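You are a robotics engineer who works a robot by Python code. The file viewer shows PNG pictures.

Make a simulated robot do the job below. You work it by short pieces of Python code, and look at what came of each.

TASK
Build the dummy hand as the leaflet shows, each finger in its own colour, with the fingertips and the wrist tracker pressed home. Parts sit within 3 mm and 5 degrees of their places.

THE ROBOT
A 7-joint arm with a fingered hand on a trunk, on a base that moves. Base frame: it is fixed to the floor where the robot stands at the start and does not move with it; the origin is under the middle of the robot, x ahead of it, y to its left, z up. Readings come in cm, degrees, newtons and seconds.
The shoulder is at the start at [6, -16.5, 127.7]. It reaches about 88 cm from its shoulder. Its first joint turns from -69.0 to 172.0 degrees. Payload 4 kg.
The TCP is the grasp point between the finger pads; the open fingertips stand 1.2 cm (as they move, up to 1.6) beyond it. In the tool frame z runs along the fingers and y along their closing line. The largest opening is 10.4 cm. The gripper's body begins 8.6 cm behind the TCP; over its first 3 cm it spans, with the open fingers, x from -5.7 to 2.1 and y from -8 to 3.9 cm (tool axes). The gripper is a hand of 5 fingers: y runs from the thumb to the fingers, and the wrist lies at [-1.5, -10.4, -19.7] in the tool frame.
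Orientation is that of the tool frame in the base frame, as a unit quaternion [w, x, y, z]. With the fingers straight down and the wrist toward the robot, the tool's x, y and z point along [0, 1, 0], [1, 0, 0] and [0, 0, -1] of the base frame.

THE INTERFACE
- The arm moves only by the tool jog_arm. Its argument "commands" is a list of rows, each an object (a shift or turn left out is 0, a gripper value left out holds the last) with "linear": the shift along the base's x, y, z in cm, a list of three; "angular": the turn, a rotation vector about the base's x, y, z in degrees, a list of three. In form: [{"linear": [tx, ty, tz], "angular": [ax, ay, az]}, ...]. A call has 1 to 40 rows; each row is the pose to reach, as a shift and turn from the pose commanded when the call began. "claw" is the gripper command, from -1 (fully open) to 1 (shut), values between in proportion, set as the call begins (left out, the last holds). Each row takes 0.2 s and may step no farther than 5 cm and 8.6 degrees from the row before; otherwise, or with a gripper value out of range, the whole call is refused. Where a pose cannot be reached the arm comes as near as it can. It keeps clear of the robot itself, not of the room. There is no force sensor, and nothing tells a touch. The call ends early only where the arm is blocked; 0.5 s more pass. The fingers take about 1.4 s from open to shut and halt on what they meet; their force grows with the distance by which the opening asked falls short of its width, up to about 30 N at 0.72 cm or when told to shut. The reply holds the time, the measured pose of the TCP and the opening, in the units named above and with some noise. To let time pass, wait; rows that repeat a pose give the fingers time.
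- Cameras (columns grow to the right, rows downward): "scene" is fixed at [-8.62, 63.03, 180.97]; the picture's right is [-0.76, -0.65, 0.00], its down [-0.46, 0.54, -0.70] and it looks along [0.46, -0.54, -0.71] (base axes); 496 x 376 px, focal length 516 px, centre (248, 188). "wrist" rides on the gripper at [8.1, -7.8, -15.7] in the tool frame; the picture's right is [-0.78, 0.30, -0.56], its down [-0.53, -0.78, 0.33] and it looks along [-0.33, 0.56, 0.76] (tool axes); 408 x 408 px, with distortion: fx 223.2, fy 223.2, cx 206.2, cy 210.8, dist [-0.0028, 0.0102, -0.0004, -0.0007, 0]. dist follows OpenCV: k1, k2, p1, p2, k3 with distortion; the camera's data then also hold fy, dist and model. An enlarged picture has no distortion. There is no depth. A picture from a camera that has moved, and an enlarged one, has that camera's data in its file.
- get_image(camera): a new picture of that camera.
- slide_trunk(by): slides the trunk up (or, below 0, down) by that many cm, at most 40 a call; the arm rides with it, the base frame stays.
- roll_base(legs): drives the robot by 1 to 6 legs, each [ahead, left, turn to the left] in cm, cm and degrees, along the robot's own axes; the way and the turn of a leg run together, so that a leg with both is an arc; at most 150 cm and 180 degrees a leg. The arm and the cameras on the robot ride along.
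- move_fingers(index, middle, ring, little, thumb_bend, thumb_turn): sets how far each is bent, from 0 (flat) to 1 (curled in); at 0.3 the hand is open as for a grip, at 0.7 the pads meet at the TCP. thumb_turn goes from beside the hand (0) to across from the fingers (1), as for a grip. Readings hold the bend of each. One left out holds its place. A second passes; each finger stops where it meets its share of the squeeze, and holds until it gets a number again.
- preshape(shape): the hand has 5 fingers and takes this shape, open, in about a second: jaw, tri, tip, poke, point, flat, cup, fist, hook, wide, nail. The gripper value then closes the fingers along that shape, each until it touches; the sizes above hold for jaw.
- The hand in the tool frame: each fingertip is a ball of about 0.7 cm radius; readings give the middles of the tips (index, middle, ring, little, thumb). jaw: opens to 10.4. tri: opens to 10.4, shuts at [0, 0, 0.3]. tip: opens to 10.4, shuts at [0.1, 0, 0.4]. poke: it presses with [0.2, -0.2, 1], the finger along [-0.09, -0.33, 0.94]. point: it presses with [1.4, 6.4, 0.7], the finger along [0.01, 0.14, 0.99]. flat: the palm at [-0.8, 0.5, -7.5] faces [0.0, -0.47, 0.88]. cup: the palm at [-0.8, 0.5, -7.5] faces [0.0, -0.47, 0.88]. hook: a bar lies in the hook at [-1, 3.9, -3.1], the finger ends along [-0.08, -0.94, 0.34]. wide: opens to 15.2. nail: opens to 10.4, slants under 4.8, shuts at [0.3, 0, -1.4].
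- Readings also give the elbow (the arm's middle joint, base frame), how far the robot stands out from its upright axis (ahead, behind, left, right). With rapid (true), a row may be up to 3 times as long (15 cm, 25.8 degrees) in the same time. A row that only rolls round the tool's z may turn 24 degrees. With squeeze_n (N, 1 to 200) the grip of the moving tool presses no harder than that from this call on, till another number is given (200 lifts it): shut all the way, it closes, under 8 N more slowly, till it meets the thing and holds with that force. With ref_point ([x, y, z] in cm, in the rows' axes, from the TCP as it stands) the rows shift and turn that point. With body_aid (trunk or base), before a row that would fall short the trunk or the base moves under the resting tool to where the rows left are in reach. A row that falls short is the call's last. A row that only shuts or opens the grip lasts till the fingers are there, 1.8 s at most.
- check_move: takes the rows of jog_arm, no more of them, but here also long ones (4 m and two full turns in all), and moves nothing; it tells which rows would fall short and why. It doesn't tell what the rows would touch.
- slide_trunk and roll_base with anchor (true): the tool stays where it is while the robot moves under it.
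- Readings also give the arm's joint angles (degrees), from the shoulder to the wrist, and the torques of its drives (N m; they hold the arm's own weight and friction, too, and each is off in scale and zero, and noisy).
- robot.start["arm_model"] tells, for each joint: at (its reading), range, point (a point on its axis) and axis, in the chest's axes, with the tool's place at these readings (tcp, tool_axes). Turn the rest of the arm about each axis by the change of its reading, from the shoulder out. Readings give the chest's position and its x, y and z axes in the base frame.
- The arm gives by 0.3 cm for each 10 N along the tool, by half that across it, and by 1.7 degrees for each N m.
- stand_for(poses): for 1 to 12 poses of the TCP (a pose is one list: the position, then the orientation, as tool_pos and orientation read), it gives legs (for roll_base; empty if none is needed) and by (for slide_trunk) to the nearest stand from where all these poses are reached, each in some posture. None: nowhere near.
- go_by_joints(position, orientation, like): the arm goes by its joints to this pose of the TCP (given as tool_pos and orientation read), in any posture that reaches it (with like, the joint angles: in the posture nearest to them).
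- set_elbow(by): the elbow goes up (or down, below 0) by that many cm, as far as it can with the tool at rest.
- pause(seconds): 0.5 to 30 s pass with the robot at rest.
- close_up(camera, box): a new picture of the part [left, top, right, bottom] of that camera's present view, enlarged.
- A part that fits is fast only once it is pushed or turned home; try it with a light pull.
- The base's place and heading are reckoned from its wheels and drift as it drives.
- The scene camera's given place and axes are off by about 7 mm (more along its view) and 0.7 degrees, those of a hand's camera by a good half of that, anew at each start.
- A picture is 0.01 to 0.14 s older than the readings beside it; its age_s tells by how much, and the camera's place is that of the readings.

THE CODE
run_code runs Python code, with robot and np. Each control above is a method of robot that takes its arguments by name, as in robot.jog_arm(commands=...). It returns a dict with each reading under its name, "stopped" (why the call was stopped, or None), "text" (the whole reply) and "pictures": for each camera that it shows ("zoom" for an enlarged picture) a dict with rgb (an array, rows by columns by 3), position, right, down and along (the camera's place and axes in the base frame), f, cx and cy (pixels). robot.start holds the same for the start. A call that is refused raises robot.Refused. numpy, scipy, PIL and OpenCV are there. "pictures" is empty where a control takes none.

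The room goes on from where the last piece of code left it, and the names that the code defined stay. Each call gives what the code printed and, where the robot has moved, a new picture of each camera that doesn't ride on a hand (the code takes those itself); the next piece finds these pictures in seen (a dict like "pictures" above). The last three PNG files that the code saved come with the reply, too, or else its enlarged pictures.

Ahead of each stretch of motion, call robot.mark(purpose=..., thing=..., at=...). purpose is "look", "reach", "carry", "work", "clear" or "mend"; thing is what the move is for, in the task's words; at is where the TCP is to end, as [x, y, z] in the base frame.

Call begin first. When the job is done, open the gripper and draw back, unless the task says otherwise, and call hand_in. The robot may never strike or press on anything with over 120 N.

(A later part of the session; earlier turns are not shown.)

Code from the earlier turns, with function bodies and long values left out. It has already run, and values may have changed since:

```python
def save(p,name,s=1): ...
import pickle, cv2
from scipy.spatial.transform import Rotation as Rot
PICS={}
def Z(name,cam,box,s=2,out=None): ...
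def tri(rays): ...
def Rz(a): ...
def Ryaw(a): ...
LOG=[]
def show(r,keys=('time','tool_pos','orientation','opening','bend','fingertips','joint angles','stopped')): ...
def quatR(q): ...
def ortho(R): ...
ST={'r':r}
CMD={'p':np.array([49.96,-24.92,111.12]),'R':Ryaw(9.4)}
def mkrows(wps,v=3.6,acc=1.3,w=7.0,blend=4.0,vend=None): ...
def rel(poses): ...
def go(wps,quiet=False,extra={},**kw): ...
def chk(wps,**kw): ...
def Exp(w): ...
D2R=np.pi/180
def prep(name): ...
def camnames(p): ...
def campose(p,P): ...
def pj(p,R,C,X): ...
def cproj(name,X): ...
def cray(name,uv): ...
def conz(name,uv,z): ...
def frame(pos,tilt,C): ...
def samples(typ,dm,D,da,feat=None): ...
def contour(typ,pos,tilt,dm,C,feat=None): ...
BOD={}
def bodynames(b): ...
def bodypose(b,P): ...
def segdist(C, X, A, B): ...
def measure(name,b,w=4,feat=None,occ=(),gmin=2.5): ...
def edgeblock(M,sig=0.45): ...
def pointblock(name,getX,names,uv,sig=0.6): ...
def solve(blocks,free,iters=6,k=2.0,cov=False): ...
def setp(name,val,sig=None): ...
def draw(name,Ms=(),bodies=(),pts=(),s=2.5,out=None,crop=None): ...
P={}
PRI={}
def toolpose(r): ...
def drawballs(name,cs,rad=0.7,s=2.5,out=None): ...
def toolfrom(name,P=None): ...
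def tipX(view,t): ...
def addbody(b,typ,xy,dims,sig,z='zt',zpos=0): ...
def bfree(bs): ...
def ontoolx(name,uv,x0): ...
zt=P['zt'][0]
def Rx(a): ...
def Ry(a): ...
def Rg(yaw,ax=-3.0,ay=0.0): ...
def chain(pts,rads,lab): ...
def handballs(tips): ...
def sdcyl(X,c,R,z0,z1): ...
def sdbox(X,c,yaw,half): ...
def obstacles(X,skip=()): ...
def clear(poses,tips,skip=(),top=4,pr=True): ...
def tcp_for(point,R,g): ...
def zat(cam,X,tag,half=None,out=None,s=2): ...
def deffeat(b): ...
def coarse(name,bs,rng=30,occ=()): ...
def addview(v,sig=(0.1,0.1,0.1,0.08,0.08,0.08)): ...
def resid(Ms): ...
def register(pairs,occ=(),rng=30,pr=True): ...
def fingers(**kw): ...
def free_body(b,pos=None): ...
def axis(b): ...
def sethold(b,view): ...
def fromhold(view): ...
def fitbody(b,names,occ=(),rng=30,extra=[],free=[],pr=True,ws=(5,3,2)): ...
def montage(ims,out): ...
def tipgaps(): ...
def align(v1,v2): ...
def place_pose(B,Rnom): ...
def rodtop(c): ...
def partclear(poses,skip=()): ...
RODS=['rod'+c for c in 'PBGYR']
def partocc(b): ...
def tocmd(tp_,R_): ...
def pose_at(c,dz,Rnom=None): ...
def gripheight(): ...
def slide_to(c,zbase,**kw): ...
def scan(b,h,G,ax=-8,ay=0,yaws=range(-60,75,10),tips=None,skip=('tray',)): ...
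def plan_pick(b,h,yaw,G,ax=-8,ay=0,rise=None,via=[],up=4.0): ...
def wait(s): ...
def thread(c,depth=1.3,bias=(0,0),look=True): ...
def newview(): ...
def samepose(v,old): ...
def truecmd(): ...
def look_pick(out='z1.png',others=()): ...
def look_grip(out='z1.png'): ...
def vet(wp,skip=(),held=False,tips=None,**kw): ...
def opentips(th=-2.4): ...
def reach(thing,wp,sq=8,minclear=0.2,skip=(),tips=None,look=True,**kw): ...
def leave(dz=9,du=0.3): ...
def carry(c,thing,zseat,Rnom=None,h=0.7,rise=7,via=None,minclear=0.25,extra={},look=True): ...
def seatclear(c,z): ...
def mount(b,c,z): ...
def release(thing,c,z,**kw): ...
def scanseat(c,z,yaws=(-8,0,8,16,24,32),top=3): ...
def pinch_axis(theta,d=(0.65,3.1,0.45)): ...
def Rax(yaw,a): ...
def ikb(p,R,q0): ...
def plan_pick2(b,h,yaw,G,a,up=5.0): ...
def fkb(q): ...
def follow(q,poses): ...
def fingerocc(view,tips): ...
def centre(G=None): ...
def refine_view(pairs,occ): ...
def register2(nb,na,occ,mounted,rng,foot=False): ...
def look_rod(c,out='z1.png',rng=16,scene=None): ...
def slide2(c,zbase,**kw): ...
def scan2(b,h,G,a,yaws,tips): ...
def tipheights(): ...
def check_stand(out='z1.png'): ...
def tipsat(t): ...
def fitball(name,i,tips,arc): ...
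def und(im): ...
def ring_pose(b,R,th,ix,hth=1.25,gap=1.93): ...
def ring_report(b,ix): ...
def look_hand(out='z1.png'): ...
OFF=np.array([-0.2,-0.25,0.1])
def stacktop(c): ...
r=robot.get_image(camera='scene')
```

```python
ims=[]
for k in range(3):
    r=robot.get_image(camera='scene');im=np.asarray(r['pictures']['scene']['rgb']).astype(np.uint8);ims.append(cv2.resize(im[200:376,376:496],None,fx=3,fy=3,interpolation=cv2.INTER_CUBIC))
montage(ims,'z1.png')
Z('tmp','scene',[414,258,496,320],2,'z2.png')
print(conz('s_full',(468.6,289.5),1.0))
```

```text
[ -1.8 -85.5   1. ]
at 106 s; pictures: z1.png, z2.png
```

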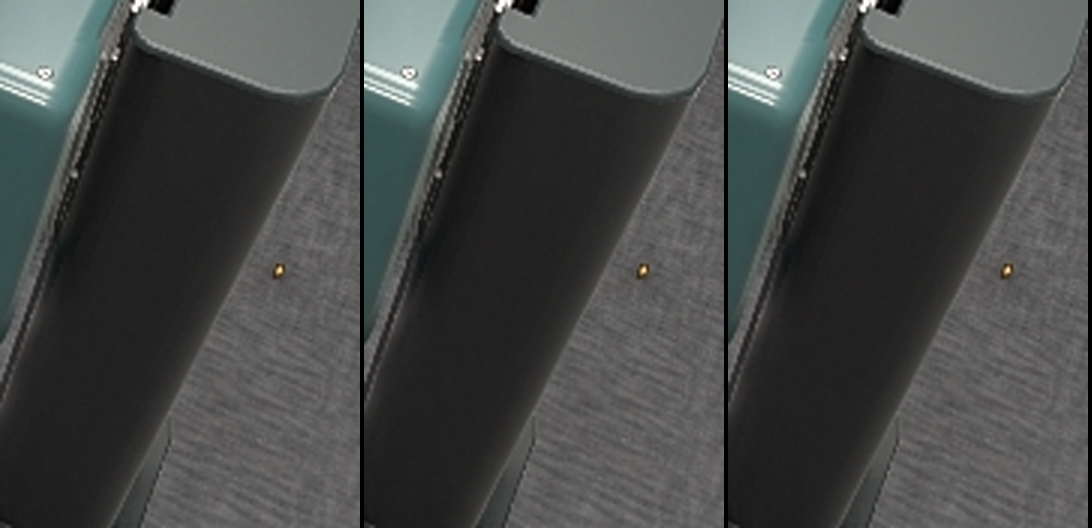

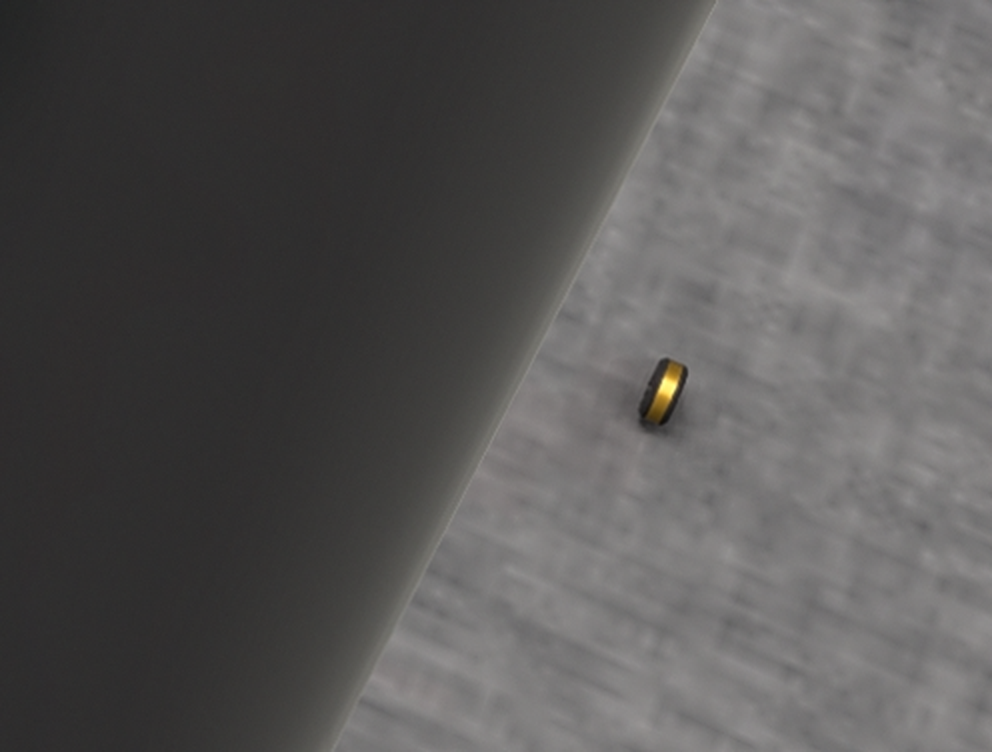

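```python
Z('s_floor','scene',[414,258,496,320])
BOD['ringE']['off']=True;ST['hold']=None
robot.mark(purpose='mend',thing='joint ring for the thumb',at=[float(x) for x in CMD['p']+[-3,6,6]])
r=wait(0.5)
r=fingers(index=0.5,thumb_bend=0.56)
n=Z('tmp','scene',[414,258,496,320],1,'z2.png')
```

```text
t 106.8 open 1.39 tips [[0.73, 2.14, 0.62], [-1.07, 9.21, -0.7], [-3.1, 8.67, -1.31], [-4.93, 7.06, -2.95], [-0.13, -0.49, 0.13]] [0.56, 0.1, 0.1, 0.1, 0.68, 1.0]
t 108.1 open 3.2 tips [[0.48, 2.82, 0.51], [-1.07, 9.21, -0.7], [-3.1, 8.67, -1.31], [-4.93, 7.06, -2.95], [0.07, -1.86, 0.26]] [0.52, 0.1, 0.1, 0.1, 0.62, 1.0] None
at 108 s; pictures: scene, z2.png
```

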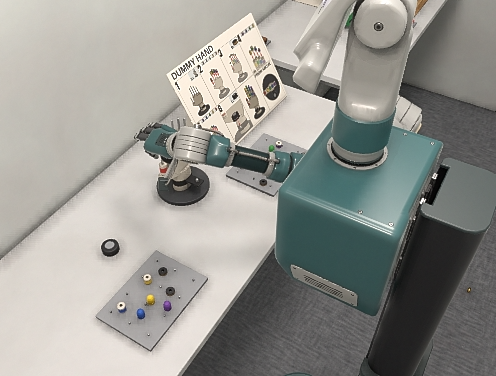

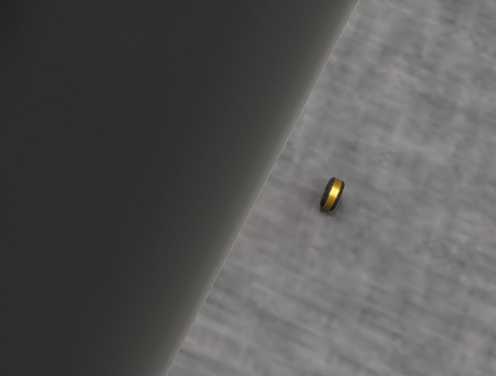

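```python
c0=CMD['p'].copy()
hov=np.r_[P['ringC.p'][:2],zt+8.5]
wp=[(c0+[0.0,0.3,0.8],None),(c0+[-0.6,4,4],None),(hov+[3,-3,4],Ryaw(0)),(hov-OFF,Ryaw(0))]
kw=dict(blend=[0.4,2.5,3])
m,ok=vet(wp,**kw);assert ok and m>0.2
robot.mark(purpose='reach',thing='joint ring',at=[float(x) for x in hov-[0,0,8]])
r=go(wp,**kw)
r=robot.preshape(shape='nail');ST['r']=r;print(r['fingertips'],r['opening'],r['bend'])
```

```text
clear [('rodR', (0.96, 'index')), ('dummy', (1.18, 'thumb')), ('rodY', (1.41, 'little')), ('redL', (1.48, 'thumb')), ('knuckle', (2.09, 'thumb'))]
11 every row is in reach
t 110.8 rows 11 pos [54.83, 19.56, 85.54] err [-0.14 -0.08  0.04] rerr [-0.    0.16  0.  ] q [13.1, 12.4, -43.1, 111.1, -11.5, -89.8, 52.2] trunk [-77.2, 13.8] 
   tips [[0.57, 4.19, 0.62], [-1.07, 9.21, -0.7], [-3.1, 8.67, -1.31], [-4.93, 7.06, -2.95], [-0.05, -3.04, 0.25]] [0.42, 0.1, 0.1, 0.1, 0.39, 1.0]
[[0.06, 5.78, 0.22], [-0.9, -0.39, -4.2], [-2.56, -0.75, -5.13], [-3.62, -0.84, -5.72], [0.01, -5.95, 0.17]] 9.87 [0.3, 0.9, 0.92, 0.93, 0.34, 0.98]
at 112 s; pictures: scene
```

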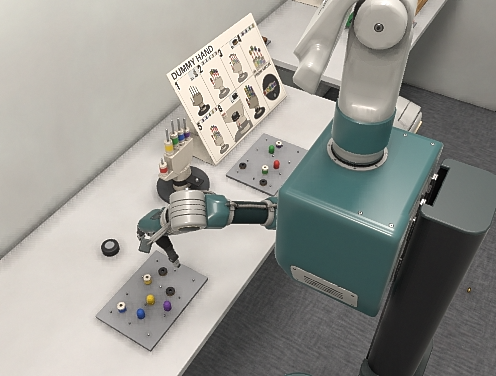

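```python
def claw(o): return 1-2*o/10.4
r=go([(CMD['p']+[0,0,-3.5],None)],v=0.6,acc=0.5,extra={'claw':claw(3.3),'squeeze_n':5});print(r['opening'])
v=newview();a,Rt=toolfrom(v+'_full',P)
n=zat('wrist',a+[0,0,0.3],'a',half=55);ns=zat('scene',a+[0,0,0.5],'a')
Ms=register([(zat('wrist',P['ringC.p']*[1,1,0]+[0,0,zt+0.5],'b',half=70),['ringC','yellowS'])],occ=fingerocc(v,r['fingertips']));print(truecmd())
a,Rt=toolfrom(v+'_full',P);tw=[a+Rt@np.array(t) for t in r['fingertips']]
drawballs(n,tw,s=2.2,out='z1.png');drawballs(ns,tw,s=2.4,out='z2.png')
```

```text
t 113.6 rows 7 pos [54.81, 19.79, 81.97] err [-0.16  0.15 -0.03] rerr [-0.    0.16  0.16] q [11.2, 12.6, -43.6, 106.4, -12.9, -83.8, 53.9] trunk [-77.2, 13.8] 
   tips [[0.15, 2.21, -1.4], [-0.93, -0.37, -4.78], [-2.53, -0.72, -5.56], [-3.62, -0.88, -6.14], [0.16, -2.46, -1.6]] [0.7, 0.93, 0.96, 0.96, 0.48, 1.0]
3.33
v_w42 [ 0.15 -0.22  0.11 -0.04 -0.05 -0.13] sd [0.03 0.03 0.02] [('w42_b', 'ringC', 88, 0.09), ('w42_b', 'yellowS', 88, 0.16)]
[ 0.05 -0.25  0.12]
at 114 s; pictures: scene, z1.png, z2.png
```

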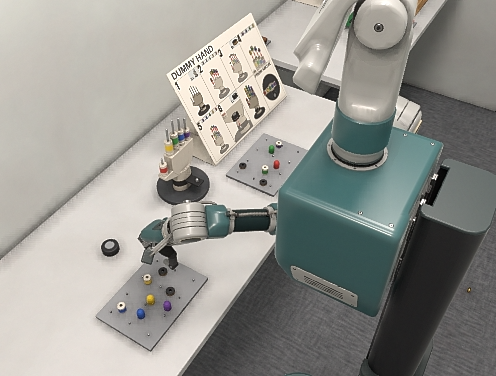

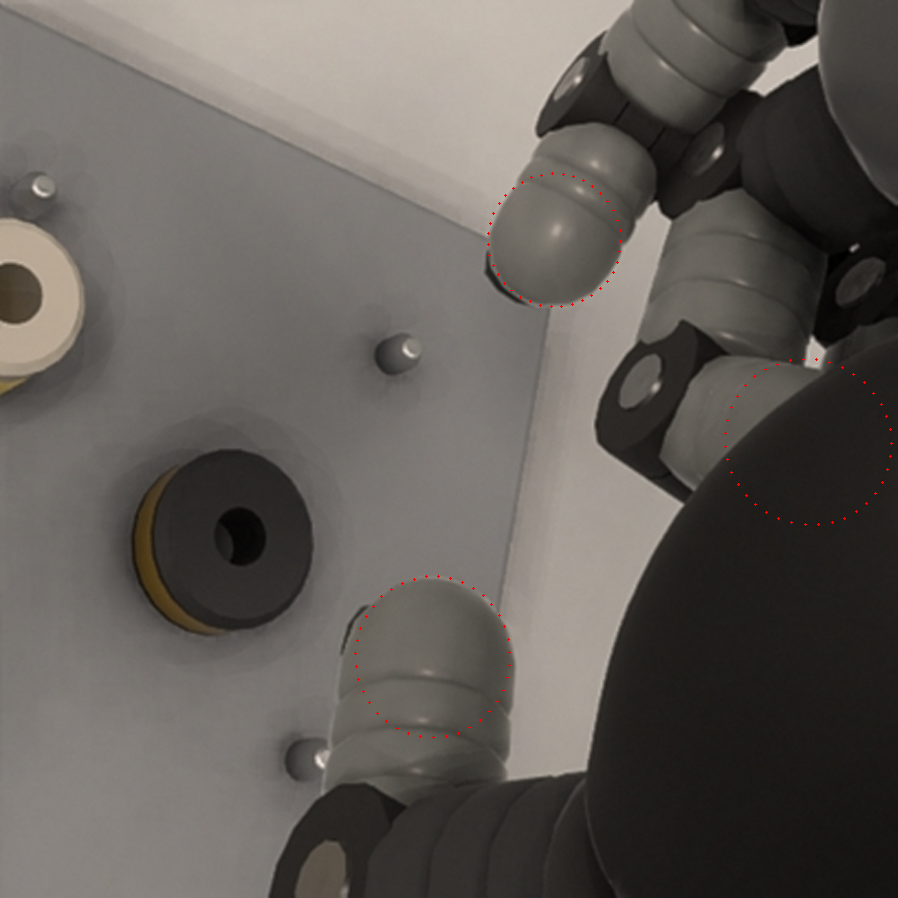

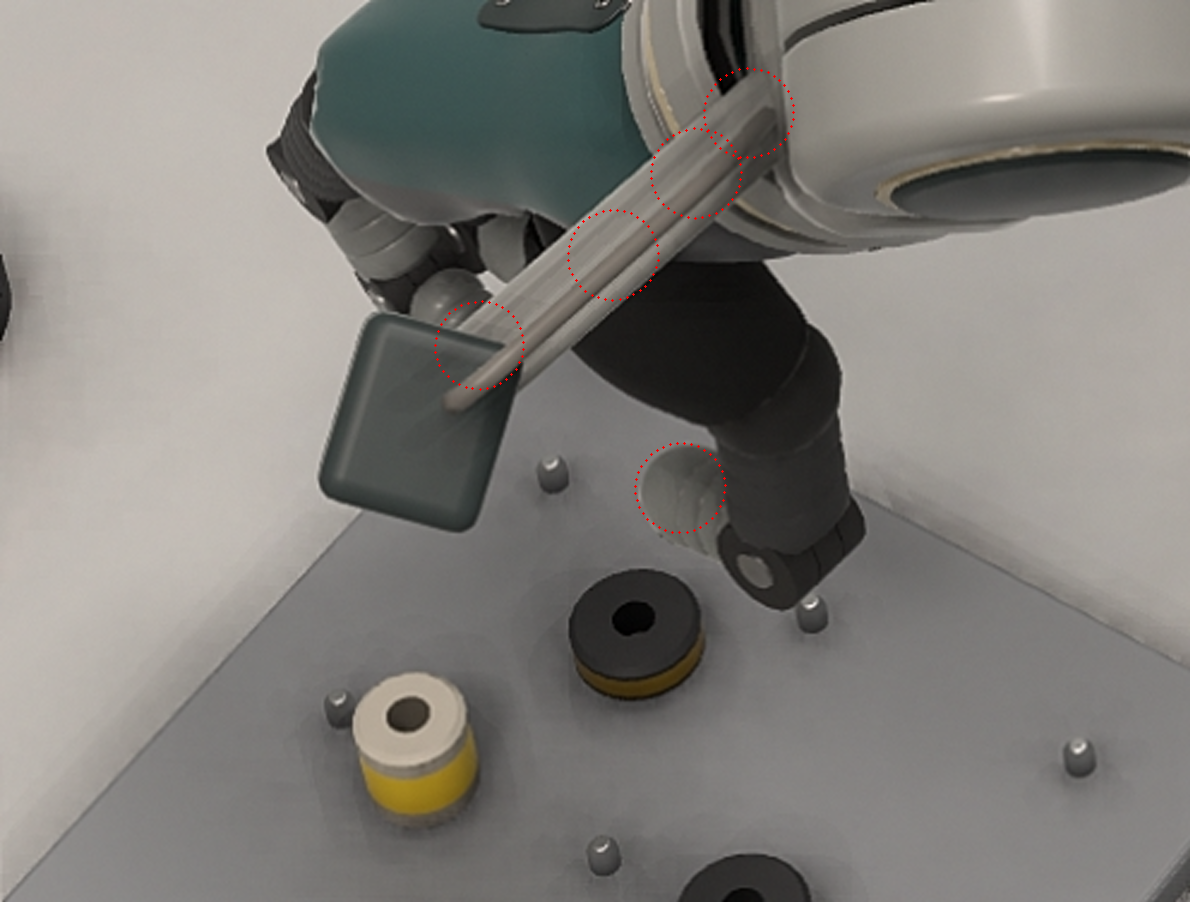

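```python
a,Rt=toolfrom('w42_full',P)
def ontoolx(name,uv,x0,s):
    o,d=cray(name,np.array(uv)/s);o=Rt.T@(o-a);d=Rt.T@d;return o+d*(x0-o[0])/d[0]
for k,uv,x0 in [('idx dip',(575,80),0.95),('mid pip',(705,155),-0.15),('mid dip',(640,380),-0.15),('ring pip',(860,280),-1.8),('thumb ip',(322,872),1.15)]:
    print(k,ontoolx('w42_a',uv,x0,2.2))
X,e=tri([cray('w42_a',np.array((322,872))/2.2),cray('s42_a',np.array((755,570))/2.4)]);print('thumb ip tri',Rt.T@(X-a),e)
for k,uv,x0 in [('thumb mcp',(775,400),0.1),('thumb meta',(680,320),0.1),('idx pip',(300,180),0.95),('idx dip',(372,290),0.95)]:
    print(k,ontoolx('s42_a',uv,x0,2.4))
save(PICS['w42_full'],'z1.png',2.2)
```

```text
idx dip [ 0.95  3.48 -2.22]
mid pip [-0.15  2.8  -3.29]
mid dip [-0.15  0.2  -3.22]
ring pip [-1.8   2.06 -3.99]
thumb ip [ 1.15 -4.79 -2.72]
thumb ip tri [ 0.57 -4.56 -1.67] [0.01692545463598646, 0.016925454635992827]
thumb mcp [ 0.1  -5.23 -6.18]
thumb meta [ 0.1  -3.22 -6.51]
idx pip [ 0.95  4.95 -4.27]
idx dip [ 0.95  3.65 -2.48]
at 114 s; pictures: z1.png
```

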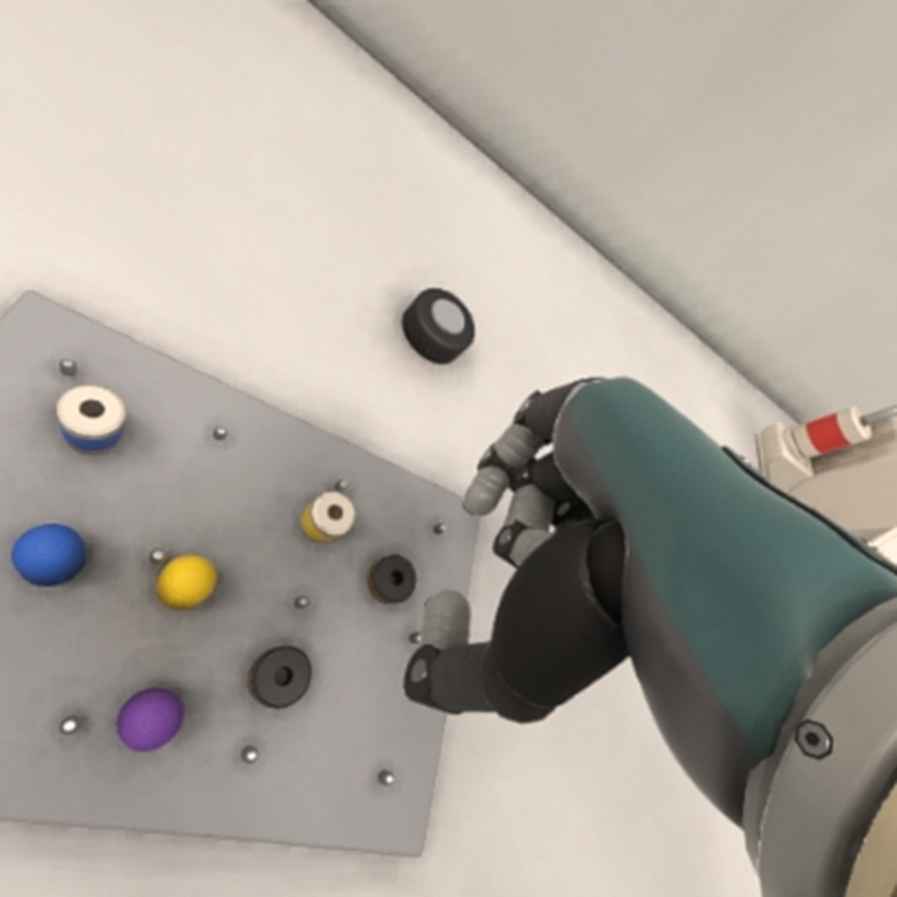

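```python
handballs_open=handballs
def handballs(tips):
    t=np.array(tips,float)
    if t[1][2]>-3.5: return handballs_open(tips)
    B=[];x,y,z=t[0];d=y-2.21
    B+=chain([(0.8,3.2,-6.6),(0.3,4.9+0.4*d,-4.2),(0.2,3.55+0.9*d,-2.3),t[0]],[1.0,0.95,0.88,0.68],'index')
    B+=chain([(-1.1,3.2,-6.8),(-1,2.8,-3.3),(-0.95,0.2,-3.2),t[1]],[1.0,0.92,0.88,0.7],'middle')
    B+=chain([(-2.8,3.2,-6.8),(-2.6,2.1,-3.9),(-2.6,-0.3,-4.0),t[2]],[1.0,0.92,0.88,0.7],'ring')
    B+=chain([(-4.5,2.6,-7.3),(-4.2,1.3,-4.8),(-3.8,-0.6,-4.7),t[3]],[1.0,0.88,0.8,0.7],'little')
    x,y,z=t[4];d=y+2.46
    B+=chain([(0.2,-2.6,-8.5),(0.1,-3.2+0.3*d,-6.9),(0.1,-5.0+0.6*d,-5.6),(0.1,-4.65+d,-2.2),t[4]],[1.6,1.6,1.1,1.0,0.78],'thumb')
    for x in np.arange(-5.0,1.7,0.8):
        for y in np.arange(-6,2.6,0.8): B.append((np.array([x,y,-7.5+0.534*(y-0.5)])+np.array([0,0.47,-0.88])*0.8,0.8,'palm'))
    B.append((np.array([8.1,-7.8,-15.7]),2.8,'camera'));B+=chain([(8.1,-7.8,-15.7),(2,-9,-17)],[1.5,1.5],'bracket')
    return np.array([b[0] for b in B]),np.array([b[1] for b in B]),[b[2] for b in B]
tipsN=np.array(ST['r']['fingertips']);GN=np.array([0.16,-0.1,-1.5])
for b in ('ringC','ringD','ringA','ringB'):
    pos,_=bodypose(b,P);out=[]
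    for y in range(-70,100,10):
        R=Ryaw(y);tp=pos+[0,0,0.9]-R@GN;L=clear([(tp+[0,0,dz],R) for dz in (0,1,2.5)],tipsN,skip=(b,'tray'),pr=False);out.append((y,L[0][0],L[0][1][0]))
    print(b,out)
tipsNc=tipsN.copy();tipsNc[0,1]=1.65;tipsNc[4,1]=-1.85;BN=np.array([0.16,-0.1,-0.6])
for c in 'PBGY':
    for dep in (1.2,1.8,2.4):
        print(c,dep,[(y,clear([(rodtop(c)+[0,0,dz-dep]-Ryaw(y)@BN,Ryaw(y)) for dz in (0,1)],tipsNc,pr=False)[0]) for y in (8,25,40)])
for th in (0,15,30):
    for y in (10,30,45,55,65):
        R=Rax(y,np.array([-np.sin(th*D2R),0,-np.cos(th*D2R)]));Bq=GN+0.9*np.array([np.sin(th*D2R),0,np.cos(th*D2R)])
        print('R',th,y,clear([(rodtop('R')+[0,0,dz-1.0]-R@Bq,R) for dz in (0,1,2)],tipsNc,pr=False)[:3])
```

```text
ringC [(-70, 'yellowS', 0.37), (-60, 'peg', 0.03), (-50, 'peg', -0.06), (-40, 'ringD', 0.04), (-30, 'ringD', -0.18), (-20, 'ringD', -0.08), (-10, 'ringD', 0.35), (0, 'peg', 0.74), (10, 'peg', 0.91), (20, 'peg', 0.51), (30, 'peg', 0.11), (40, 'peg', -0.2), (50, 'peg', -0.25), (60, 'yellowS', -0.5), (70, 'yellowS', -1.02), (80, 'yellowS', -1.19), (90, 'yellowS', -0.84)]
ringD [(-70, 'purpleT', -0.64), (-60, 'purpleT', -1.35), (-50, 'purpleT', -1.54), (-40, 'purpleT', -0.83), (-30, 'purpleT', -0.11), (-20, 'peg', 0.22), (-10, 'peg', -0.11), (0, 'peg', -0.31), (10, 'peg', -0.34), (20, 'peg', -0.21), (30, 'peg', 0.1), (40, 'peg', 0.48), (50, 'yellowT', 0.0), (60, 'yellowT', -0.65), (70, 'yellowT', -1.03), (80, 'yellowT', -0.74), (90, 'yellowT', -0.12)]
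ringA [(-70, 'peg', -0.19), (-60, 'peg', 0.11), (-50, 'peg', 0.52), (-40, 'peg', 0.91), (-30, 'peg', 0.77), (-20, 'peg', 0.53), (-10, 'peg', 0.7), (0, 'greenS', 0.87), (10, 'greenS', 0.44), (20, 'greenS', 0.39), (30, 'peg', 0.71), (40, 'peg', 0.66), (50, 'peg', 0.97), (60, 'peg', 0.58), (70, 'peg', 0.19), (80, 'peg', -0.18), (90, 'peg', -0.41)]
ringB [(-70, 'greenS', -0.94), (-60, 'greenS', -1.22), (-50, 'greenS', -1.03), (-40, 'greenS', -0.5), (-30, 'greenS', -0.46), (-20, 'greenS', -0.18), (-10, 'greenS', -0.02), (0, 'peg', -0.25), (10, 'peg', -0.33), (20, 'peg', -0.33), (30, 'peg', -0.17), (40, 'peg', 0.13), (50, 'greenS', 0.43), (60, 'greenS', 0.69), (70, 'peg', 0.8), (80, 'peg', 0.74), (90, 'greenS', 0.39)]
P 1.2 [(8, ('rodP', (0.68, 'thumb'))), (25, ('rodP', (0.68, 'thumb'))), (40, ('rodP', (0.68, 'thumb')))]
P 1.8 [(8, ('rodP', (0.29, 'middle'))), (25, ('rodP', (0.29, 'middle'))), (40, ('rodP', (0.29, 'middle')))]
P 2.4 [(8, ('rodP', (0.0, 'middle'))), (25, ('rodP', (0.0, 'middle'))), (40, ('rodP', (0.0, 'middle')))]
B 1.2 [(8, ('rodB', (0.68, 'thumb'))), (25, ('rodB', (0.68, 'thumb'))), (40, ('rodB', (0.68, 'thumb')))]
B 1.8 [(8, ('rodB', (0.29, 'middle'))), (25, ('rodB', (0.29, 'middle'))), (40, ('rodB', (0.29, 'middle')))]
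B 2.4 [(8, ('rodB', (0.0, 'middle'))), (25, ('rodB', (0.0, 'middle'))), (40, ('rodB', (0.0, 'middle')))]
G 1.2 [(8, ('rodG', (0.68, 'thumb'))), (25, ('rodG', (0.68, 'thumb'))), (40, ('rodG', (0.68, 'thumb')))]
G 1.8 [(8, ('rodG', (0.29, 'middle'))), (25, ('rodG', (0.29, 'middle'))), (40, ('rodG', (0.29, 'middle')))]
G 2.4 [(8, ('rodG', (-0.0, 'middle'))), (25, ('rodG', (-0.0, 'middle'))), (40, ('rodG', (-0.0, 'middle')))]
Y 1.2 [(8, ('rodG', (0.12, 'ring'))), (25, ('rodG', (0.21, 'ring'))), (40, ('rodG', (0.54, 'ring')))]
Y 1.8 [(8, ('rodG', (-0.46, 'ring'))), (25, ('rodG', (-0.31, 'ring'))), (40, ('rodG', (0.2, 'ring')))]
Y 2.4 [(8, ('rodG', (-0.75, 'ring'))), (25, ('rodG', (-0.49, 'ring'))), (40, ('rodY', (-0.0, 'middle')))]
R 0 10 [('yellowL', (-1.36, 'ring')), ('rodY', (-0.75, 'palm')), ('rodG', (-0.52, 'palm'))]
R 0 30 [('yellowL', (-0.91, 'ring')), ('rodG', (-0.87, 'palm')), ('rodY', (-0.47, 'palm'))]
R 0 45 [('rodG', (-0.54, 'palm')), ('yellowL', (-0.28, 'ring')), ('rodY', (-0.18, 'palm'))]
R 0 55 [('rodG', (-0.11, 'palm')), ('dummy', (0.05, 'thumb')), ('rodY', (0.06, 'palm'))]
R 0 65 [('knuckle', (-0.17, 'thumb')), ('rodY', (-0.16, 'thumb')), ('yellowL', (-0.15, 'thumb'))]
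R 15 10 [('rodY', (-0.9, 'little')), ('yellowL', (-0.63, 'ring')), ('rodR', (0.68, 'thumb'))]
R 15 30 [('yellowL', (-0.43, 'ring')), ('rodY', (-0.38, 'little')), ('dummy', (0.58, 'thumb'))]
R 15 45 [('yellowL', (-0.15, 'little')), ('rodY', (0.22, 'little')), ('dummy', (0.22, 'thumb'))]
R 15 55 [('dummy', (0.05, 'thumb')), ('yellowL', (0.26, 'ring')), ('knuckle', (0.36, 'thumb'))]
R 15 65 [('knuckle', (-0.09, 'thumb')), ('yellowL', (-0.03, 'thumb')), ('dummy', (0.01, 'thumb'))]
R 30 10 [('yellowL', (0.25, 'ring')), ('rodY', (0.27, 'little')), ('rodR', (0.68, 'thumb'))]
R 30 30 [('yellowL', (0.28, 'ring')), ('rodY', (0.32, 'little')), ('dummy', (0.6, 'thumb'))]
R 30 45 [('dummy', (0.24, 'thumb')), ('yellowL', (0.42, 'little')), ('rodY', (0.58, 'little'))]
R 30 55 [('dummy', (0.05, 'thumb')), ('knuckle', (0.42, 'thumb')), ('yellowL', (0.51, 'thumb'))]
R 30 65 [('knuckle', (-0.02, 'thumb')), ('dummy', (0.0, 'thumb')), ('yellowL', (0.06, 'thumb'))]
at 114 s; pictures: none, as the robot has not moved
```

```python
def fingerocc(view,tips):
    a,Rt=toolfrom(view+'_full',P);t=np.array(tips,float);x,y,z=t[4];W=lambda q:a+Rt@np.array(q,float)
    if t[1][2]<-3.5:
        d=y+2.46;di=t[0][1]-2.21
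        return [(W(t[4]),W((0.1,-4.65+d,-2.2)),0.92),(W((0.1,-4.65+d,-2.2)),W((0.1,-5+0.6*d,-5.6)),1.1),(W((0.1,-3.6+0.3*d,-6.2)),W((0.2,-2.4,-8)),1.75),(W(t[0]),W((0.2,3.55+di,-2.3)),0.76),(W((-1,2.8,-3.3)),W((-0.95,0.2,-3.2)),0.9),(W((-0.95,0.2,-3.2)),W(t[1]),0.9)]
    occ=[(W(t[4]),W((x,y-1.05,-1.2)),0.9),(W((x,y-1.05,-1.2)),W((x,-3.75+0.5*(y+2.58),-4.8)),1.1),(W((0.3,-3,-5.4)),W((0.3,-2.3,-7.5)),1.75)]
    for i in (0,1):
        x,y,z=t[i]
        if y<5: occ.append((W(t[i]),W((x,y+0.95,-0.6)),0.78))
    return occ
OFF=np.array([0.03,-0.25,0.12])
wp=plan_pick('ringC',0.95,5,GN,ax=0,up=1.5)
reach('joint ring',wp,sq=5,tips=tipsN,skip=('tray',),v=1.2,acc=0.6,blend=[0.8],vend=(0.6,0.3),look=False)
look_pick();tipheights();print(ST['r']['joint torques'])
```

```text
clear [('ringC', (0.5, 'thumb')), ('peg', (0.99, 'index')), ('ringD', (1.39, 'thumb')), ('yellowS', (2.59, 'index')), ('purpleT', (5.49, 'thumb'))]
8 every row is in reach
t 115.5 rows 8 pos [54.75, 19.41, 76.44] err [-0.1  -0.08  0.01] rerr [ 0.22  0.58 -0.22] q [9.8, 14.9, -45.5, 99.1, -11.6, -72.3, 54.3] trunk [-77.2, 13.8] 
   tips [[0.16, 2.31, -1.41], [-0.94, -0.45, -4.68], [-2.51, -0.68, -5.45], [-3.62, -0.88, -6.14], [0.16, -2.46, -1.6]] [0.7, 0.93, 0.95, 0.96, 0.49, 1.0]
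v_w43 [ 0.08 -0.3   0.24 -0.08 -0.   -0.01] sd [0.03 0.03 0.03] [('w43_a', 'ringC', 87, 0.27)]
part in tool [ 0.14 -0.02 -1.36] wanted [ 0.16 -0.1  -1.5 ] true-cmd [-0.06 -0.24  0.26]
tip centres over tray [0.99, 4.28, 1.21]
[7.55, -0.59, 1.4, 7.08, -0.52, 0.46, -0.03]
at 116 s; pictures: scene, z1.png
```

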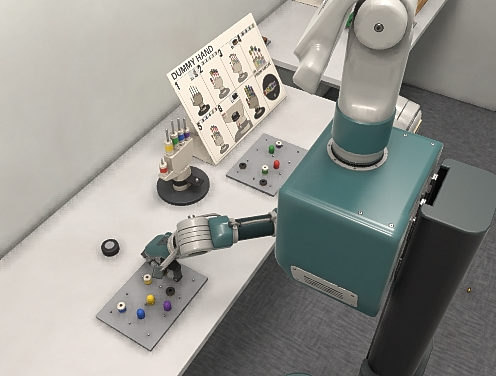

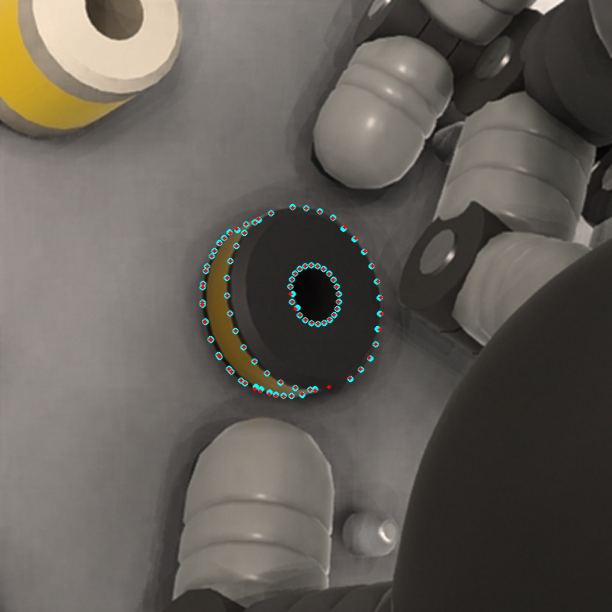

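```python
def look_wide(bs,half=110):
    v=ST['view'];pk=ST['pick'];ctr=np.mean([bodypose(b,P)[0] for b in bs],axis=0)
    n=zat('wrist',ctr,'w',half=half)
    Ms=register([(n,list(bs)),(v+'_a',[pk['b']])],occ=fingerocc(v,ST['r']['fingertips']),rng=6)
    a,Rt=toolfrom(n,P);print('part in tool',Rt.T@(pk['X']-a),'true-cmd',a-CMD['p'],'rot',Rot.from_matrix(Rt@CMD['R'].T).as_rotvec(degrees=True));tipheights()
look_wide(['yellowS','yellowT','ringD','purpleT','blueS','blueT'])
r=go([(CMD['p']+[0,0,-0.2],None)],v=0.2,acc=0.3);print(r['joint torques'])
look_pick(out=None);look_wide(['yellowS','yellowT','ringD','purpleT','blueS','blueT'])
```

```text
v_w43 [ 0.14 -0.34  0.14 -0.01 -0.03 -0.14] sd [0.01 0.01 0.01] [('w43_w', 'yellowS', 88, 0.12), ('w43_w', 'yellowT', 46, 0.18), ('w43_w', 'ringD', 88, 0.12), ('w43_w', 'purpleT', 45, 0.22), ('w43_w', 'blueS', 64, 0.23), ('w43_w', 'blueT', 37, 0.19), ('w43_a', 'ringC', 87, 0.23)]
part in tool [ 0.19 -0.07 -1.46] true-cmd [-0.01 -0.28  0.16] rot [ 0.13  0.36 -0.31]
tip centres over tray [0.89, 4.17, 1.11]
t 116.5 rows 2 pos [54.69, 19.57, 76.44] err [-0.16  0.08  0.21] rerr [ 0.23  0.25 -0.22] q [9.7, 15.0, -45.5, 99.1, -11.7, -72.2, 54.4] trunk [-77.2, 13.8] 
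   tips [[0.16, 2.31, -1.41], [-0.94, -0.45, -4.68], [-2.51, -0.68, -5.45], [-3.62, -0.88, -6.14], [0.16, -2.46, -1.6]] [0.7, 0.93, 0.95, 0.96, 0.49, 1.0]
[8.18, -1.48, 1.43, 6.26, -0.33, 0.35, -0.12]
v_w44 [ 0.14 -0.15  0.22 -0.07 -0.04 -0.01] sd [0.03 0.03 0.03] [('w44_a', 'ringC', 87, 0.26)]
part in tool [ 0.21 -0.01 -1.44] wanted [ 0.16 -0.1  -1.5 ] true-cmd [-0.06 -0.31  0.38]
v_w44 [ 0.2  -0.2   0.17  0.04 -0.01 -0.11] sd [0.01 0.01 0.01] [('w44_w', 'yellowS', 88, 0.13), ('w44_w', 'yellowT', 46, 0.16), ('w44_w', 'ringD', 88, 0.11), ('w44_w', 'purpleT', 45, 0.26), ('w44_w', 'blueS', 65, 0.24), ('w44_w', 'blueT', 34, 0.15), ('w44_a', 'ringC', 87, 0.23)]
part in tool [ 0.25 -0.05 -1.51] true-cmd [-0.02 -0.33  0.3 ] rot [ 0.18  0.29 -0.29]
tip centres over tray [0.83, 4.11, 1.05]
at 117 s; pictures: scene, 327_zoom.png, 330_zoom.png, 331_zoom.png
```

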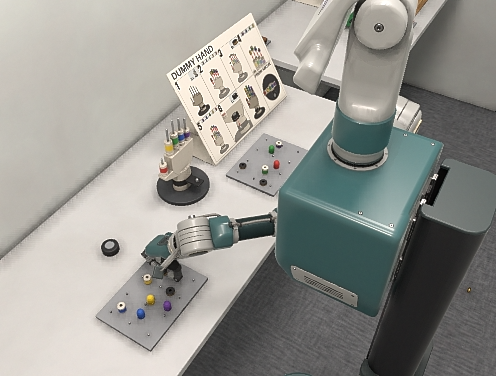

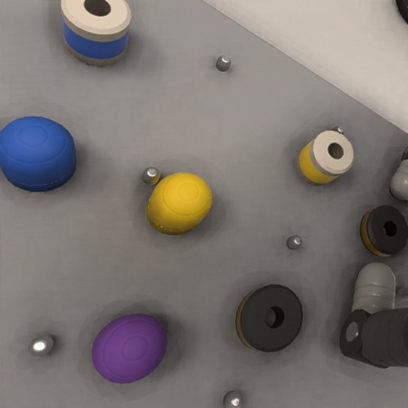

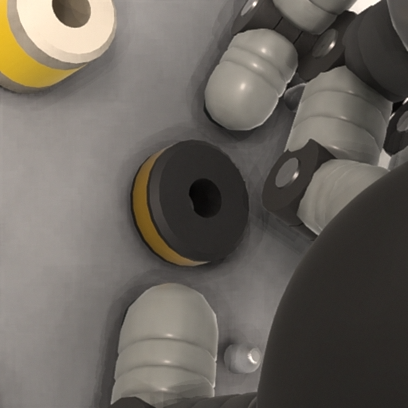

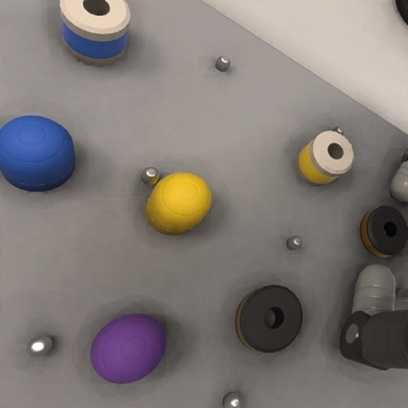

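```python
# refine the ring's size on the close views, with the views held by the other parts
P['ring.d'][3]=0.2;PRI['ring.d']=(np.array([1.085,0.9,0.347,0.2,0.75,0.11]),np.array([.02,.02,.01,.05,.02,.02]))
for vv in ('w43','w44'):
    for w in (3,2):
        Ms=[measure(vv+'_w',b,w=w,feat=deffeat(b)) for b in ('yellowS','yellowT','purpleT','blueS','blueT')];solve([edgeblock(M) for M in Ms],['v_'+vv],iters=3)
for w in (3,2):
    Ms=[measure(n,'ringC',w=w,occ=fingerocc(n[:3],ST['r']['fingertips'])) for n in ('w43_a','w44_a')]+[measure(n,'ringD',w=w) for n in ('w43_w','w44_w','w26_b')]+[measure('w26_b','ringC',w=w)]+[measure('s_trayL1',b,w=w) for b in ('ringC','ringD')]+[measure('w2_a','ringA',w=w),measure('w2_b','ringB',w=w)]
    solve([edgeblock(M) for M in Ms],['ring.d','ringC.p','ringD.p'],iters=4)
print(np.round(P['ring.d'],3).tolist(),P['ringC.p'],P['ringD.p'],resid(Ms))
def shut(sq=5):
    r=robot.jog_arm(commands=[{'linear':[0,0,0]}],claw=1,squeeze_n=sq);ST['r']=r;LOG.append({k:v for k,v in r.items() if k not in('pictures','text')})
    print('t',r['time'],'open',r['opening'],r['fingertips'],r['stopped'])
shut()
look_grip()
```

```text
[1.084, 0.902, 0.349, 0.131, 0.753, 0.122] [54.78 19.39  0.  ] [49.39 22.18  0.  ] [('w43_a', 'ringC', 87, 0.15), ('w44_a', 'ringC', 87, 0.17), ('w43_w', 'ringD', 88, 0.16), ('w44_w', 'ringD', 88, 0.15), ('w26_b', 'ringD', 88, 0.12), ('w26_b', 'ringC', 88, 0.17), ('s_trayL1', 'ringC', 88, 0.21), ('s_trayL1', 'ringD', 87, 0.12), ('w2_a', 'ringA', 88, 0.19), ('w2_b', 'ringB', 87, 0.27)]
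t 118.0 open 1.68 [[0.28, 1.48, -1.32], [-0.82, -0.44, -5.11], [-2.48, -0.64, -5.86], [-3.59, -0.82, -6.46], [0.27, -1.69, -1.49]] None
ringC [54.75 19.47 77.12] tilt [ 2.28 -0.19] sd [0.02 0.01 0.03] [0.41 0.27] [('w45_a', 'ringC', 62, 0.21)]
moved [-0.03  0.07  0.02]
in tool: base [ 0.32 -0.06 -0.58] axis [-0.003, 0.034, -0.999]
  finger 0 height 0.79 radial 1.52  finger 1 height 4.52 radial 1.24  finger 4 height 0.85 radial 1.66
at 118 s; pictures: scene, z1.png
```

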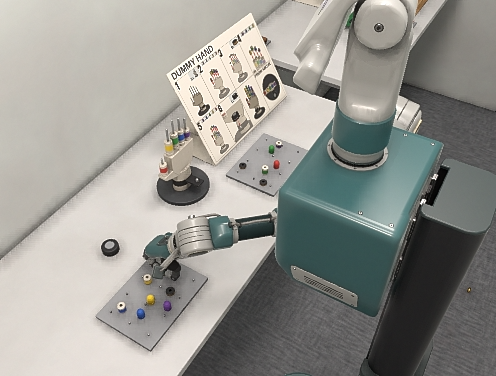

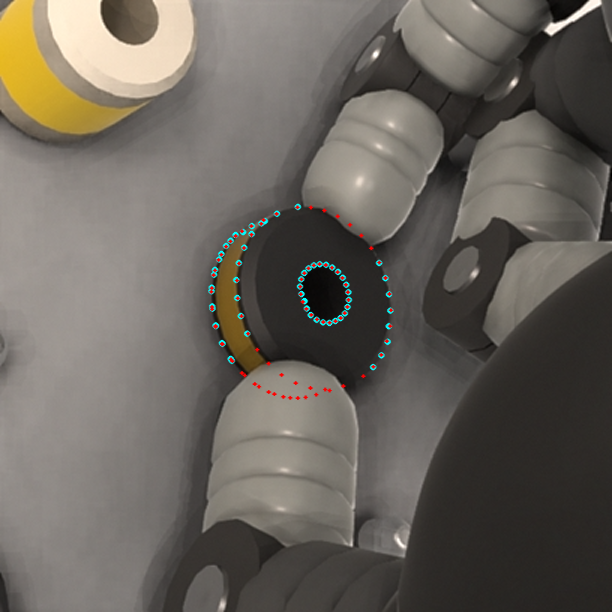

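```python
setp('ring.d',[1.084,0.9,0.349,0.25,0.75,0.12],[.02,.02,.01,.01,.02,.02])
for w in (1.5,1.5):
    BOD['ringC']['z']='zt';keep=(P['ringC.p'].copy(),P['ringC.t'].copy());P['ringC.p']=np.array([54.78,19.39,0]);P['ringC.t']=np.zeros(2)
    Ms=[measure(n,'ringC',w=w,occ=fingerocc(n[:3],tipsN)) for n in ('w43_a','w44_a')]+[measure(n,'ringD',w=w) for n in ('w43_w','w44_w','w26_b')]+[measure('w26_b','ringC',w=w)]+[measure('w2_a','ringA',w=w),measure('w2_b','ringB',w=w)]
    solve([edgeblock(M) for M in Ms],['ring.d'],iters=4);rs=resid(Ms)
    for lab in ('hole','top','bot','sil','b0','b1'):
        print(lab,[round(float(np.median(((M['m']-M['u'])*M['n']).sum(1)[(np.array(M['lab'])==lab)&(M['wt']>0)])),2) for M in Ms if ((np.array(M['lab'])==lab)&(M['wt']>0)).any()],end='; ')
    BOD['ringC']['z']=None;P['ringC.p'],P['ringC.t']=keep
    print()
print(np.round(P['ring.d'],3).tolist(),rs)
robot.mark(purpose='carry',thing='joint ring for the index finger',at=[71.5,-1.6,97.8])
r=go([(CMD['p']+[0,0,3],None)],v=0.8,acc=0.4)
look_hand()
```

```text
hole [0.17, 0.21, 0.02, 0.02, -0.11, -0.26, 0.07, 0.21]; top [-0.52, -0.06, 0.18, 0.18, -0.1, -0.01, 0.24, 0.13]; bot [-0.2, -0.29, 0.18, 0.2, 0.15, 0.1, 0.27, 0.33]; sil [-0.08, 0.04, -0.09, -0.04, -0.13, 0.09, 0.15, 0.03]; b0 [0.07, -0.01, 0.86, 0.83, 0.07, -0.07, 1.1, 0.53]; b1 [-0.15, -0.16, -0.17, -0.21, -0.03, -0.19, -0.22, -0.33]; 
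hole [0.06, 0.07, -0.02, -0.02, -0.14, -0.27, 0.04, 0.14]; top [-0.52, -0.07, 0.18, 0.17, -0.08, -0.0, 0.23, 0.08]; bot [-0.11, -0.21, 0.18, 0.19, 0.19, 0.05, 0.26, 0.31]; sil [-0.03, 0.08, -0.09, -0.04, -0.13, 0.08, 0.14, -0.23]; b0 [-0.09, -0.15, 0.8, 0.77, -0.04, -0.16, 1.06, 0.64]; b1 [0.08, 0.08, -0.12, -0.18, 0.07, -0.03, -0.19, -0.33]; 
[1.086, 0.903, 0.35, 0.245, 0.759, 0.126] [('w43_a', 'ringC', 86, 0.27), ('w44_a', 'ringC', 86, 0.25), ('w43_w', 'ringD', 88, 0.17), ('w44_w', 'ringD', 88, 0.18), ('w26_b', 'ringD', 86, 0.13), ('w26_b', 'ringC', 87, 0.18), ('w2_a', 'ringA', 87, 0.21), ('w2_b', 'ringB', 87, 0.26)]
t 119.9 rows 6 pos [54.68, 19.49, 79.28] err [-0.17  0.    0.05] rerr [ 0.23  0.25 -0.22] q [10.5, 15.0, -44.6, 103.6, -10.5, -76.9, 52.4] trunk [-77.2, 13.8] 
   tips [[0.28, 1.48, -1.32], [-0.87, -0.33, -5.33], [-2.34, -0.59, -6.1], [-3.58, -0.76, -6.72], [0.27, -1.69, -1.49]] [0.73, 0.97, 0.99, 1.0, 0.5, 1.0]
ringC [54.78 19.62 79.86] tilt [2.86 0.68] sd [0.02 0.01 0.02] [0.36 0.25] [('w46_a', 'ringC', 61, 0.17)]
in tool: base [ 0.31 -0.06 -0.51] axis [0.011, 0.046, -0.999]
  finger 0 height 0.88 radial 1.51  finger 1 height 4.79 radial 1.32  finger 4 height 0.9 radial 1.67
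slip [-0.01  0.    0.07] turn 1.1
at 120 s; pictures: scene, z1.png
```

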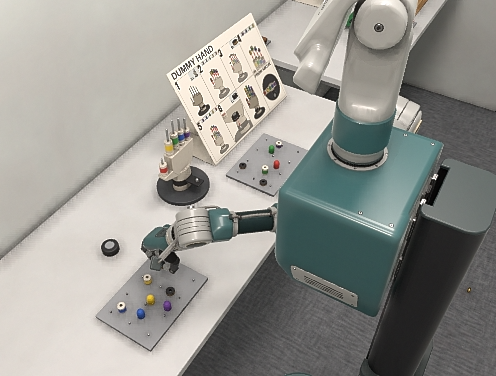

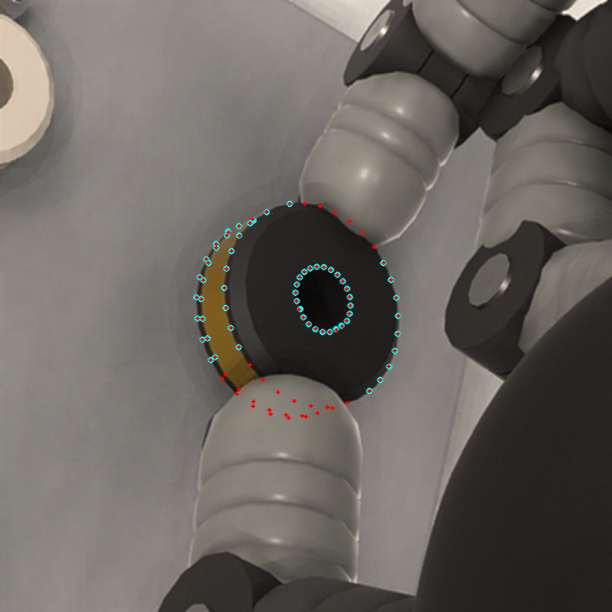

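```python
OFF=np.array([-0.22,-0.25,0.06])
carry('G','joint ring for the middle finger',rodtop('G')[2]-1.6,rise=5,h=0.8)
```

```text
tool tilt [-2.66  0.63  0.  ]
clear [('rodG', (1.39, 'index')), ('yellowS', (2.8, 'index')), ('rodB', (2.88, 'thumb')), ('rodY', (3.14, 'thumb')), ('peg', (3.18, 'thumb'))]
part clear [('rodG', 0.37), ('rodB', 2.06), ('rodY', 2.28)]
16 every row is in reach
at seat:clear [('rodG', (0.53, 'index')), ('rodB', (1.26, 'middle')), ('rodY', (1.92, 'thumb')), ('greenL', (2.69, 'thumb')), ('blueL', (3.74, 'thumb'))]
t 123.5 rows 16 pos [72.21, -4.32, 100.92] err [-0.06 -0.28 -0.07] rerr [0.15 0.19 0.12] q [29.8, 38.0, -13.3, 103.5, 33.4, -83.5, 20.3] trunk [-77.2, 13.8] 
   tips [[0.27, 1.53, -1.44], [-0.94, -0.4, -5.47], [-2.34, -0.59, -6.1], [-3.58, -0.76, -6.72], [0.2, -1.78, -1.34]] [0.73, 0.97, 0.99, 1.0, 0.5, 1.0]
v_w47 [ 0.01 -0.26 -0.09  0.16  0.06 -0.13] sd [0.03 0.02 0.02] n 319 worst [('w47_a', 'greenL', 35, 0.36), ('w47_b', 'rodR', 19, 0.23)]
ringC [ 72.    -4.22 101.47] tilt [-3.72 -1.24] sd [0.02 0.01 0.02] [0.37 0.28] [('w47_a', 'ringC', 63, 0.15)]
in tool: base [ 0.31 -0.06 -0.53] axis [0.004, -0.024, -1.0]
  finger 0 height 0.88 radial 1.61  finger 1 height 4.95 radial 1.29  finger 4 height 0.85 radial 1.71
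true-cmd [-0.15 -0.47 -0.05]  BASE-RODTOP [ 0.08 -0.22  0.7 ] tilt [-3.72 -1.24]
scene part [('s47_a', 'ringC', 65, 1.25)] rods [(12, 0.12), (15, 0.09), (19, 0.12), (29, 0.08)]
at 124 s; pictures: scene, z1.png
```

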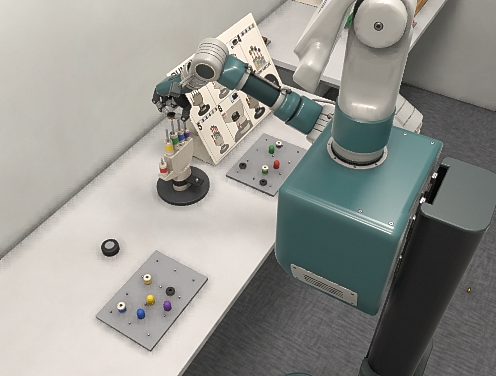

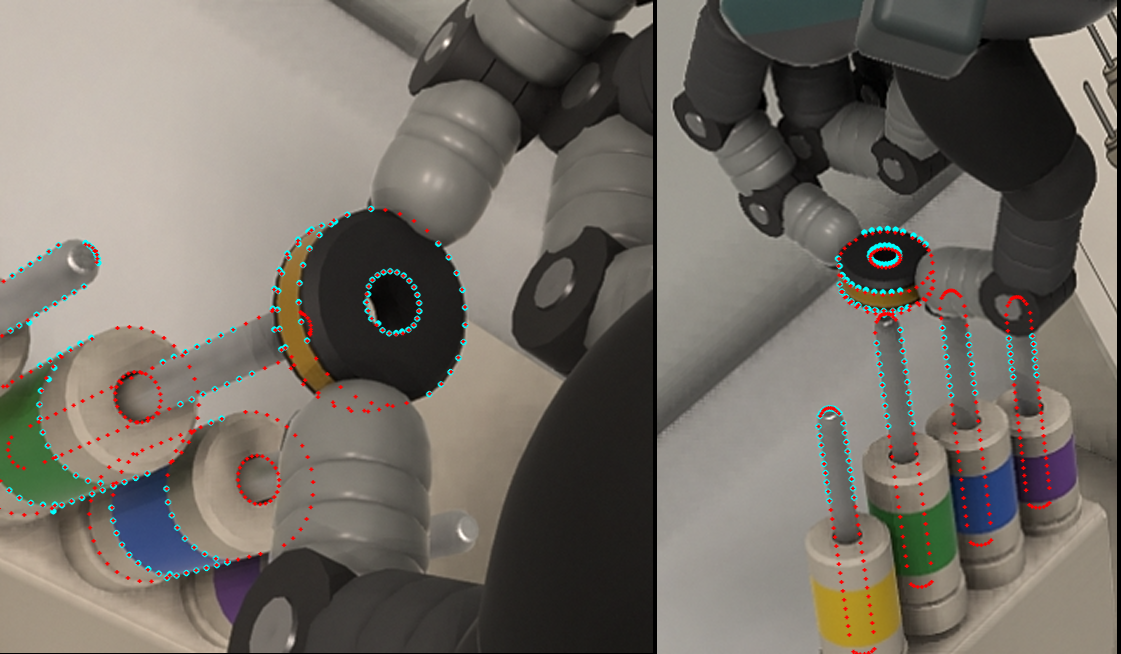

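```python
def stereo(b,na,ns,occ,pr=True):
    """cross the sight lines of both cameras to the part's middle; keep the wrist camera's tilt"""
    H=P[BOD[b]['dims']][1];p1=P[b+'.p'].copy();t1=P[b+'.t'].copy();mid=axis(b)*H/2
    P[b+'.p']=p1+coarse(ns,[b],6,occ)
    keep=PRI[b+'.p'];Cs=campose(prep(ns),P)[1];Cw=campose(prep(na),P)[1];ds=(p1+mid-Cs)/np.linalg.norm(p1+mid-Cs)
    for w in (3,2,1.5):
        M=measure(ns,b,w=w,feat=deffeat(b),occ=occ)
        solve([edgeblock(M),(lambda P:np.array([(P[b+'.p']-p1)@ds/0.05]),[b+'.p'],False,'')],[b+'.p'],iters=3)
    p2=P[b+'.p'].copy();d1=p1+mid-Cw;d2=p2+mid-Cs;d1/=np.linalg.norm(d1);d2/=np.linalg.norm(d2)
    X,e=tri([(Cw,d1),(Cs,d2)]);P[b+'.p']=X-mid
    if pr: print('stereo: shift',X-mid-p1,'gap %.3f'%(2*e[0]),'angle %.0f'%np.degrees(np.arccos(d1@d2)),resid([M]))
    return M,np.degrees(np.arccos(d1@d2))
v=ST['view'];occ=fingerocc(v,ST['r']['fingertips'])
mounted=[m for m in BOD if BOD[m].get('on')];mo=[o for m in mounted for o in partocc(m)]
nf=zat('wrist',P['foot.p']+[0,0,8],'f',half=100)
Mv=refine_view([(v+'_a',RODS),(v+'_b',RODS+['foot']),(nf,['foot']+RODS)],occ+partocc('ringC')+mo)
fromhold(v);fitbody('ringC',[v+'_a'],occ,rng=0);print('wrist only',P['ringC.p']-rodtop('G'))
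M,_=stereo('ringC',v+'_a','s47_a',occ);print('stereo',P['ringC.p']-rodtop('G'));sethold('ringC',v);tipgaps()
montage([draw(nf,Mv,s=1.6),draw('s47_a',[M],s=4,crop=(750,400,1250,900))],'z1.png')
```

```text
v_w47 [-0.1  -0.23  0.02  0.05 -0.02  0.15] sd [0.02 0.01 0.02] [('w47_a', 'rodG', 16, 0.1), ('w47_a', 'rodY', 22, 0.16), ('w47_b', 'rodG', 16, 0.06), ('w47_b', 'rodY', 25, 0.12), ('w47_b', 'rodR', 19, 0.23), ('w47_b', 'foot', 26, 0.19), ('w47_f', 'foot', 27, 0.13), ('w47_f', 'rodG', 16, 0.11), ('w47_f', 'rodY', 25, 0.12), ('w47_f', 'rodR', 19, 0.64)] true-cmd [-0.2  -0.43  0.07]
ringC [ 71.96  -4.18 101.59] tilt [-3.99 -1.21] sd [0.02 0.01 0.02] [0.37 0.28] [('w47_a', 'ringC', 66, 0.15)]
wrist only [ 0.03 -0.18  0.83]
stereo: shift [-0.02  0.02  0.03] gap 0.008 angle 16 [('s47_a', 'ringC', 67, 0.13)]
stereo [ 0.02 -0.17  0.86]
in tool: base [ 0.33 -0.07 -0.56] axis [0.003, -0.027, -1.0]
  finger 0 height 0.84 radial 1.62  finger 1 height 4.92 radial 1.3  finger 4 height 0.83 radial 1.7
at 124 s; pictures: z1.png
```

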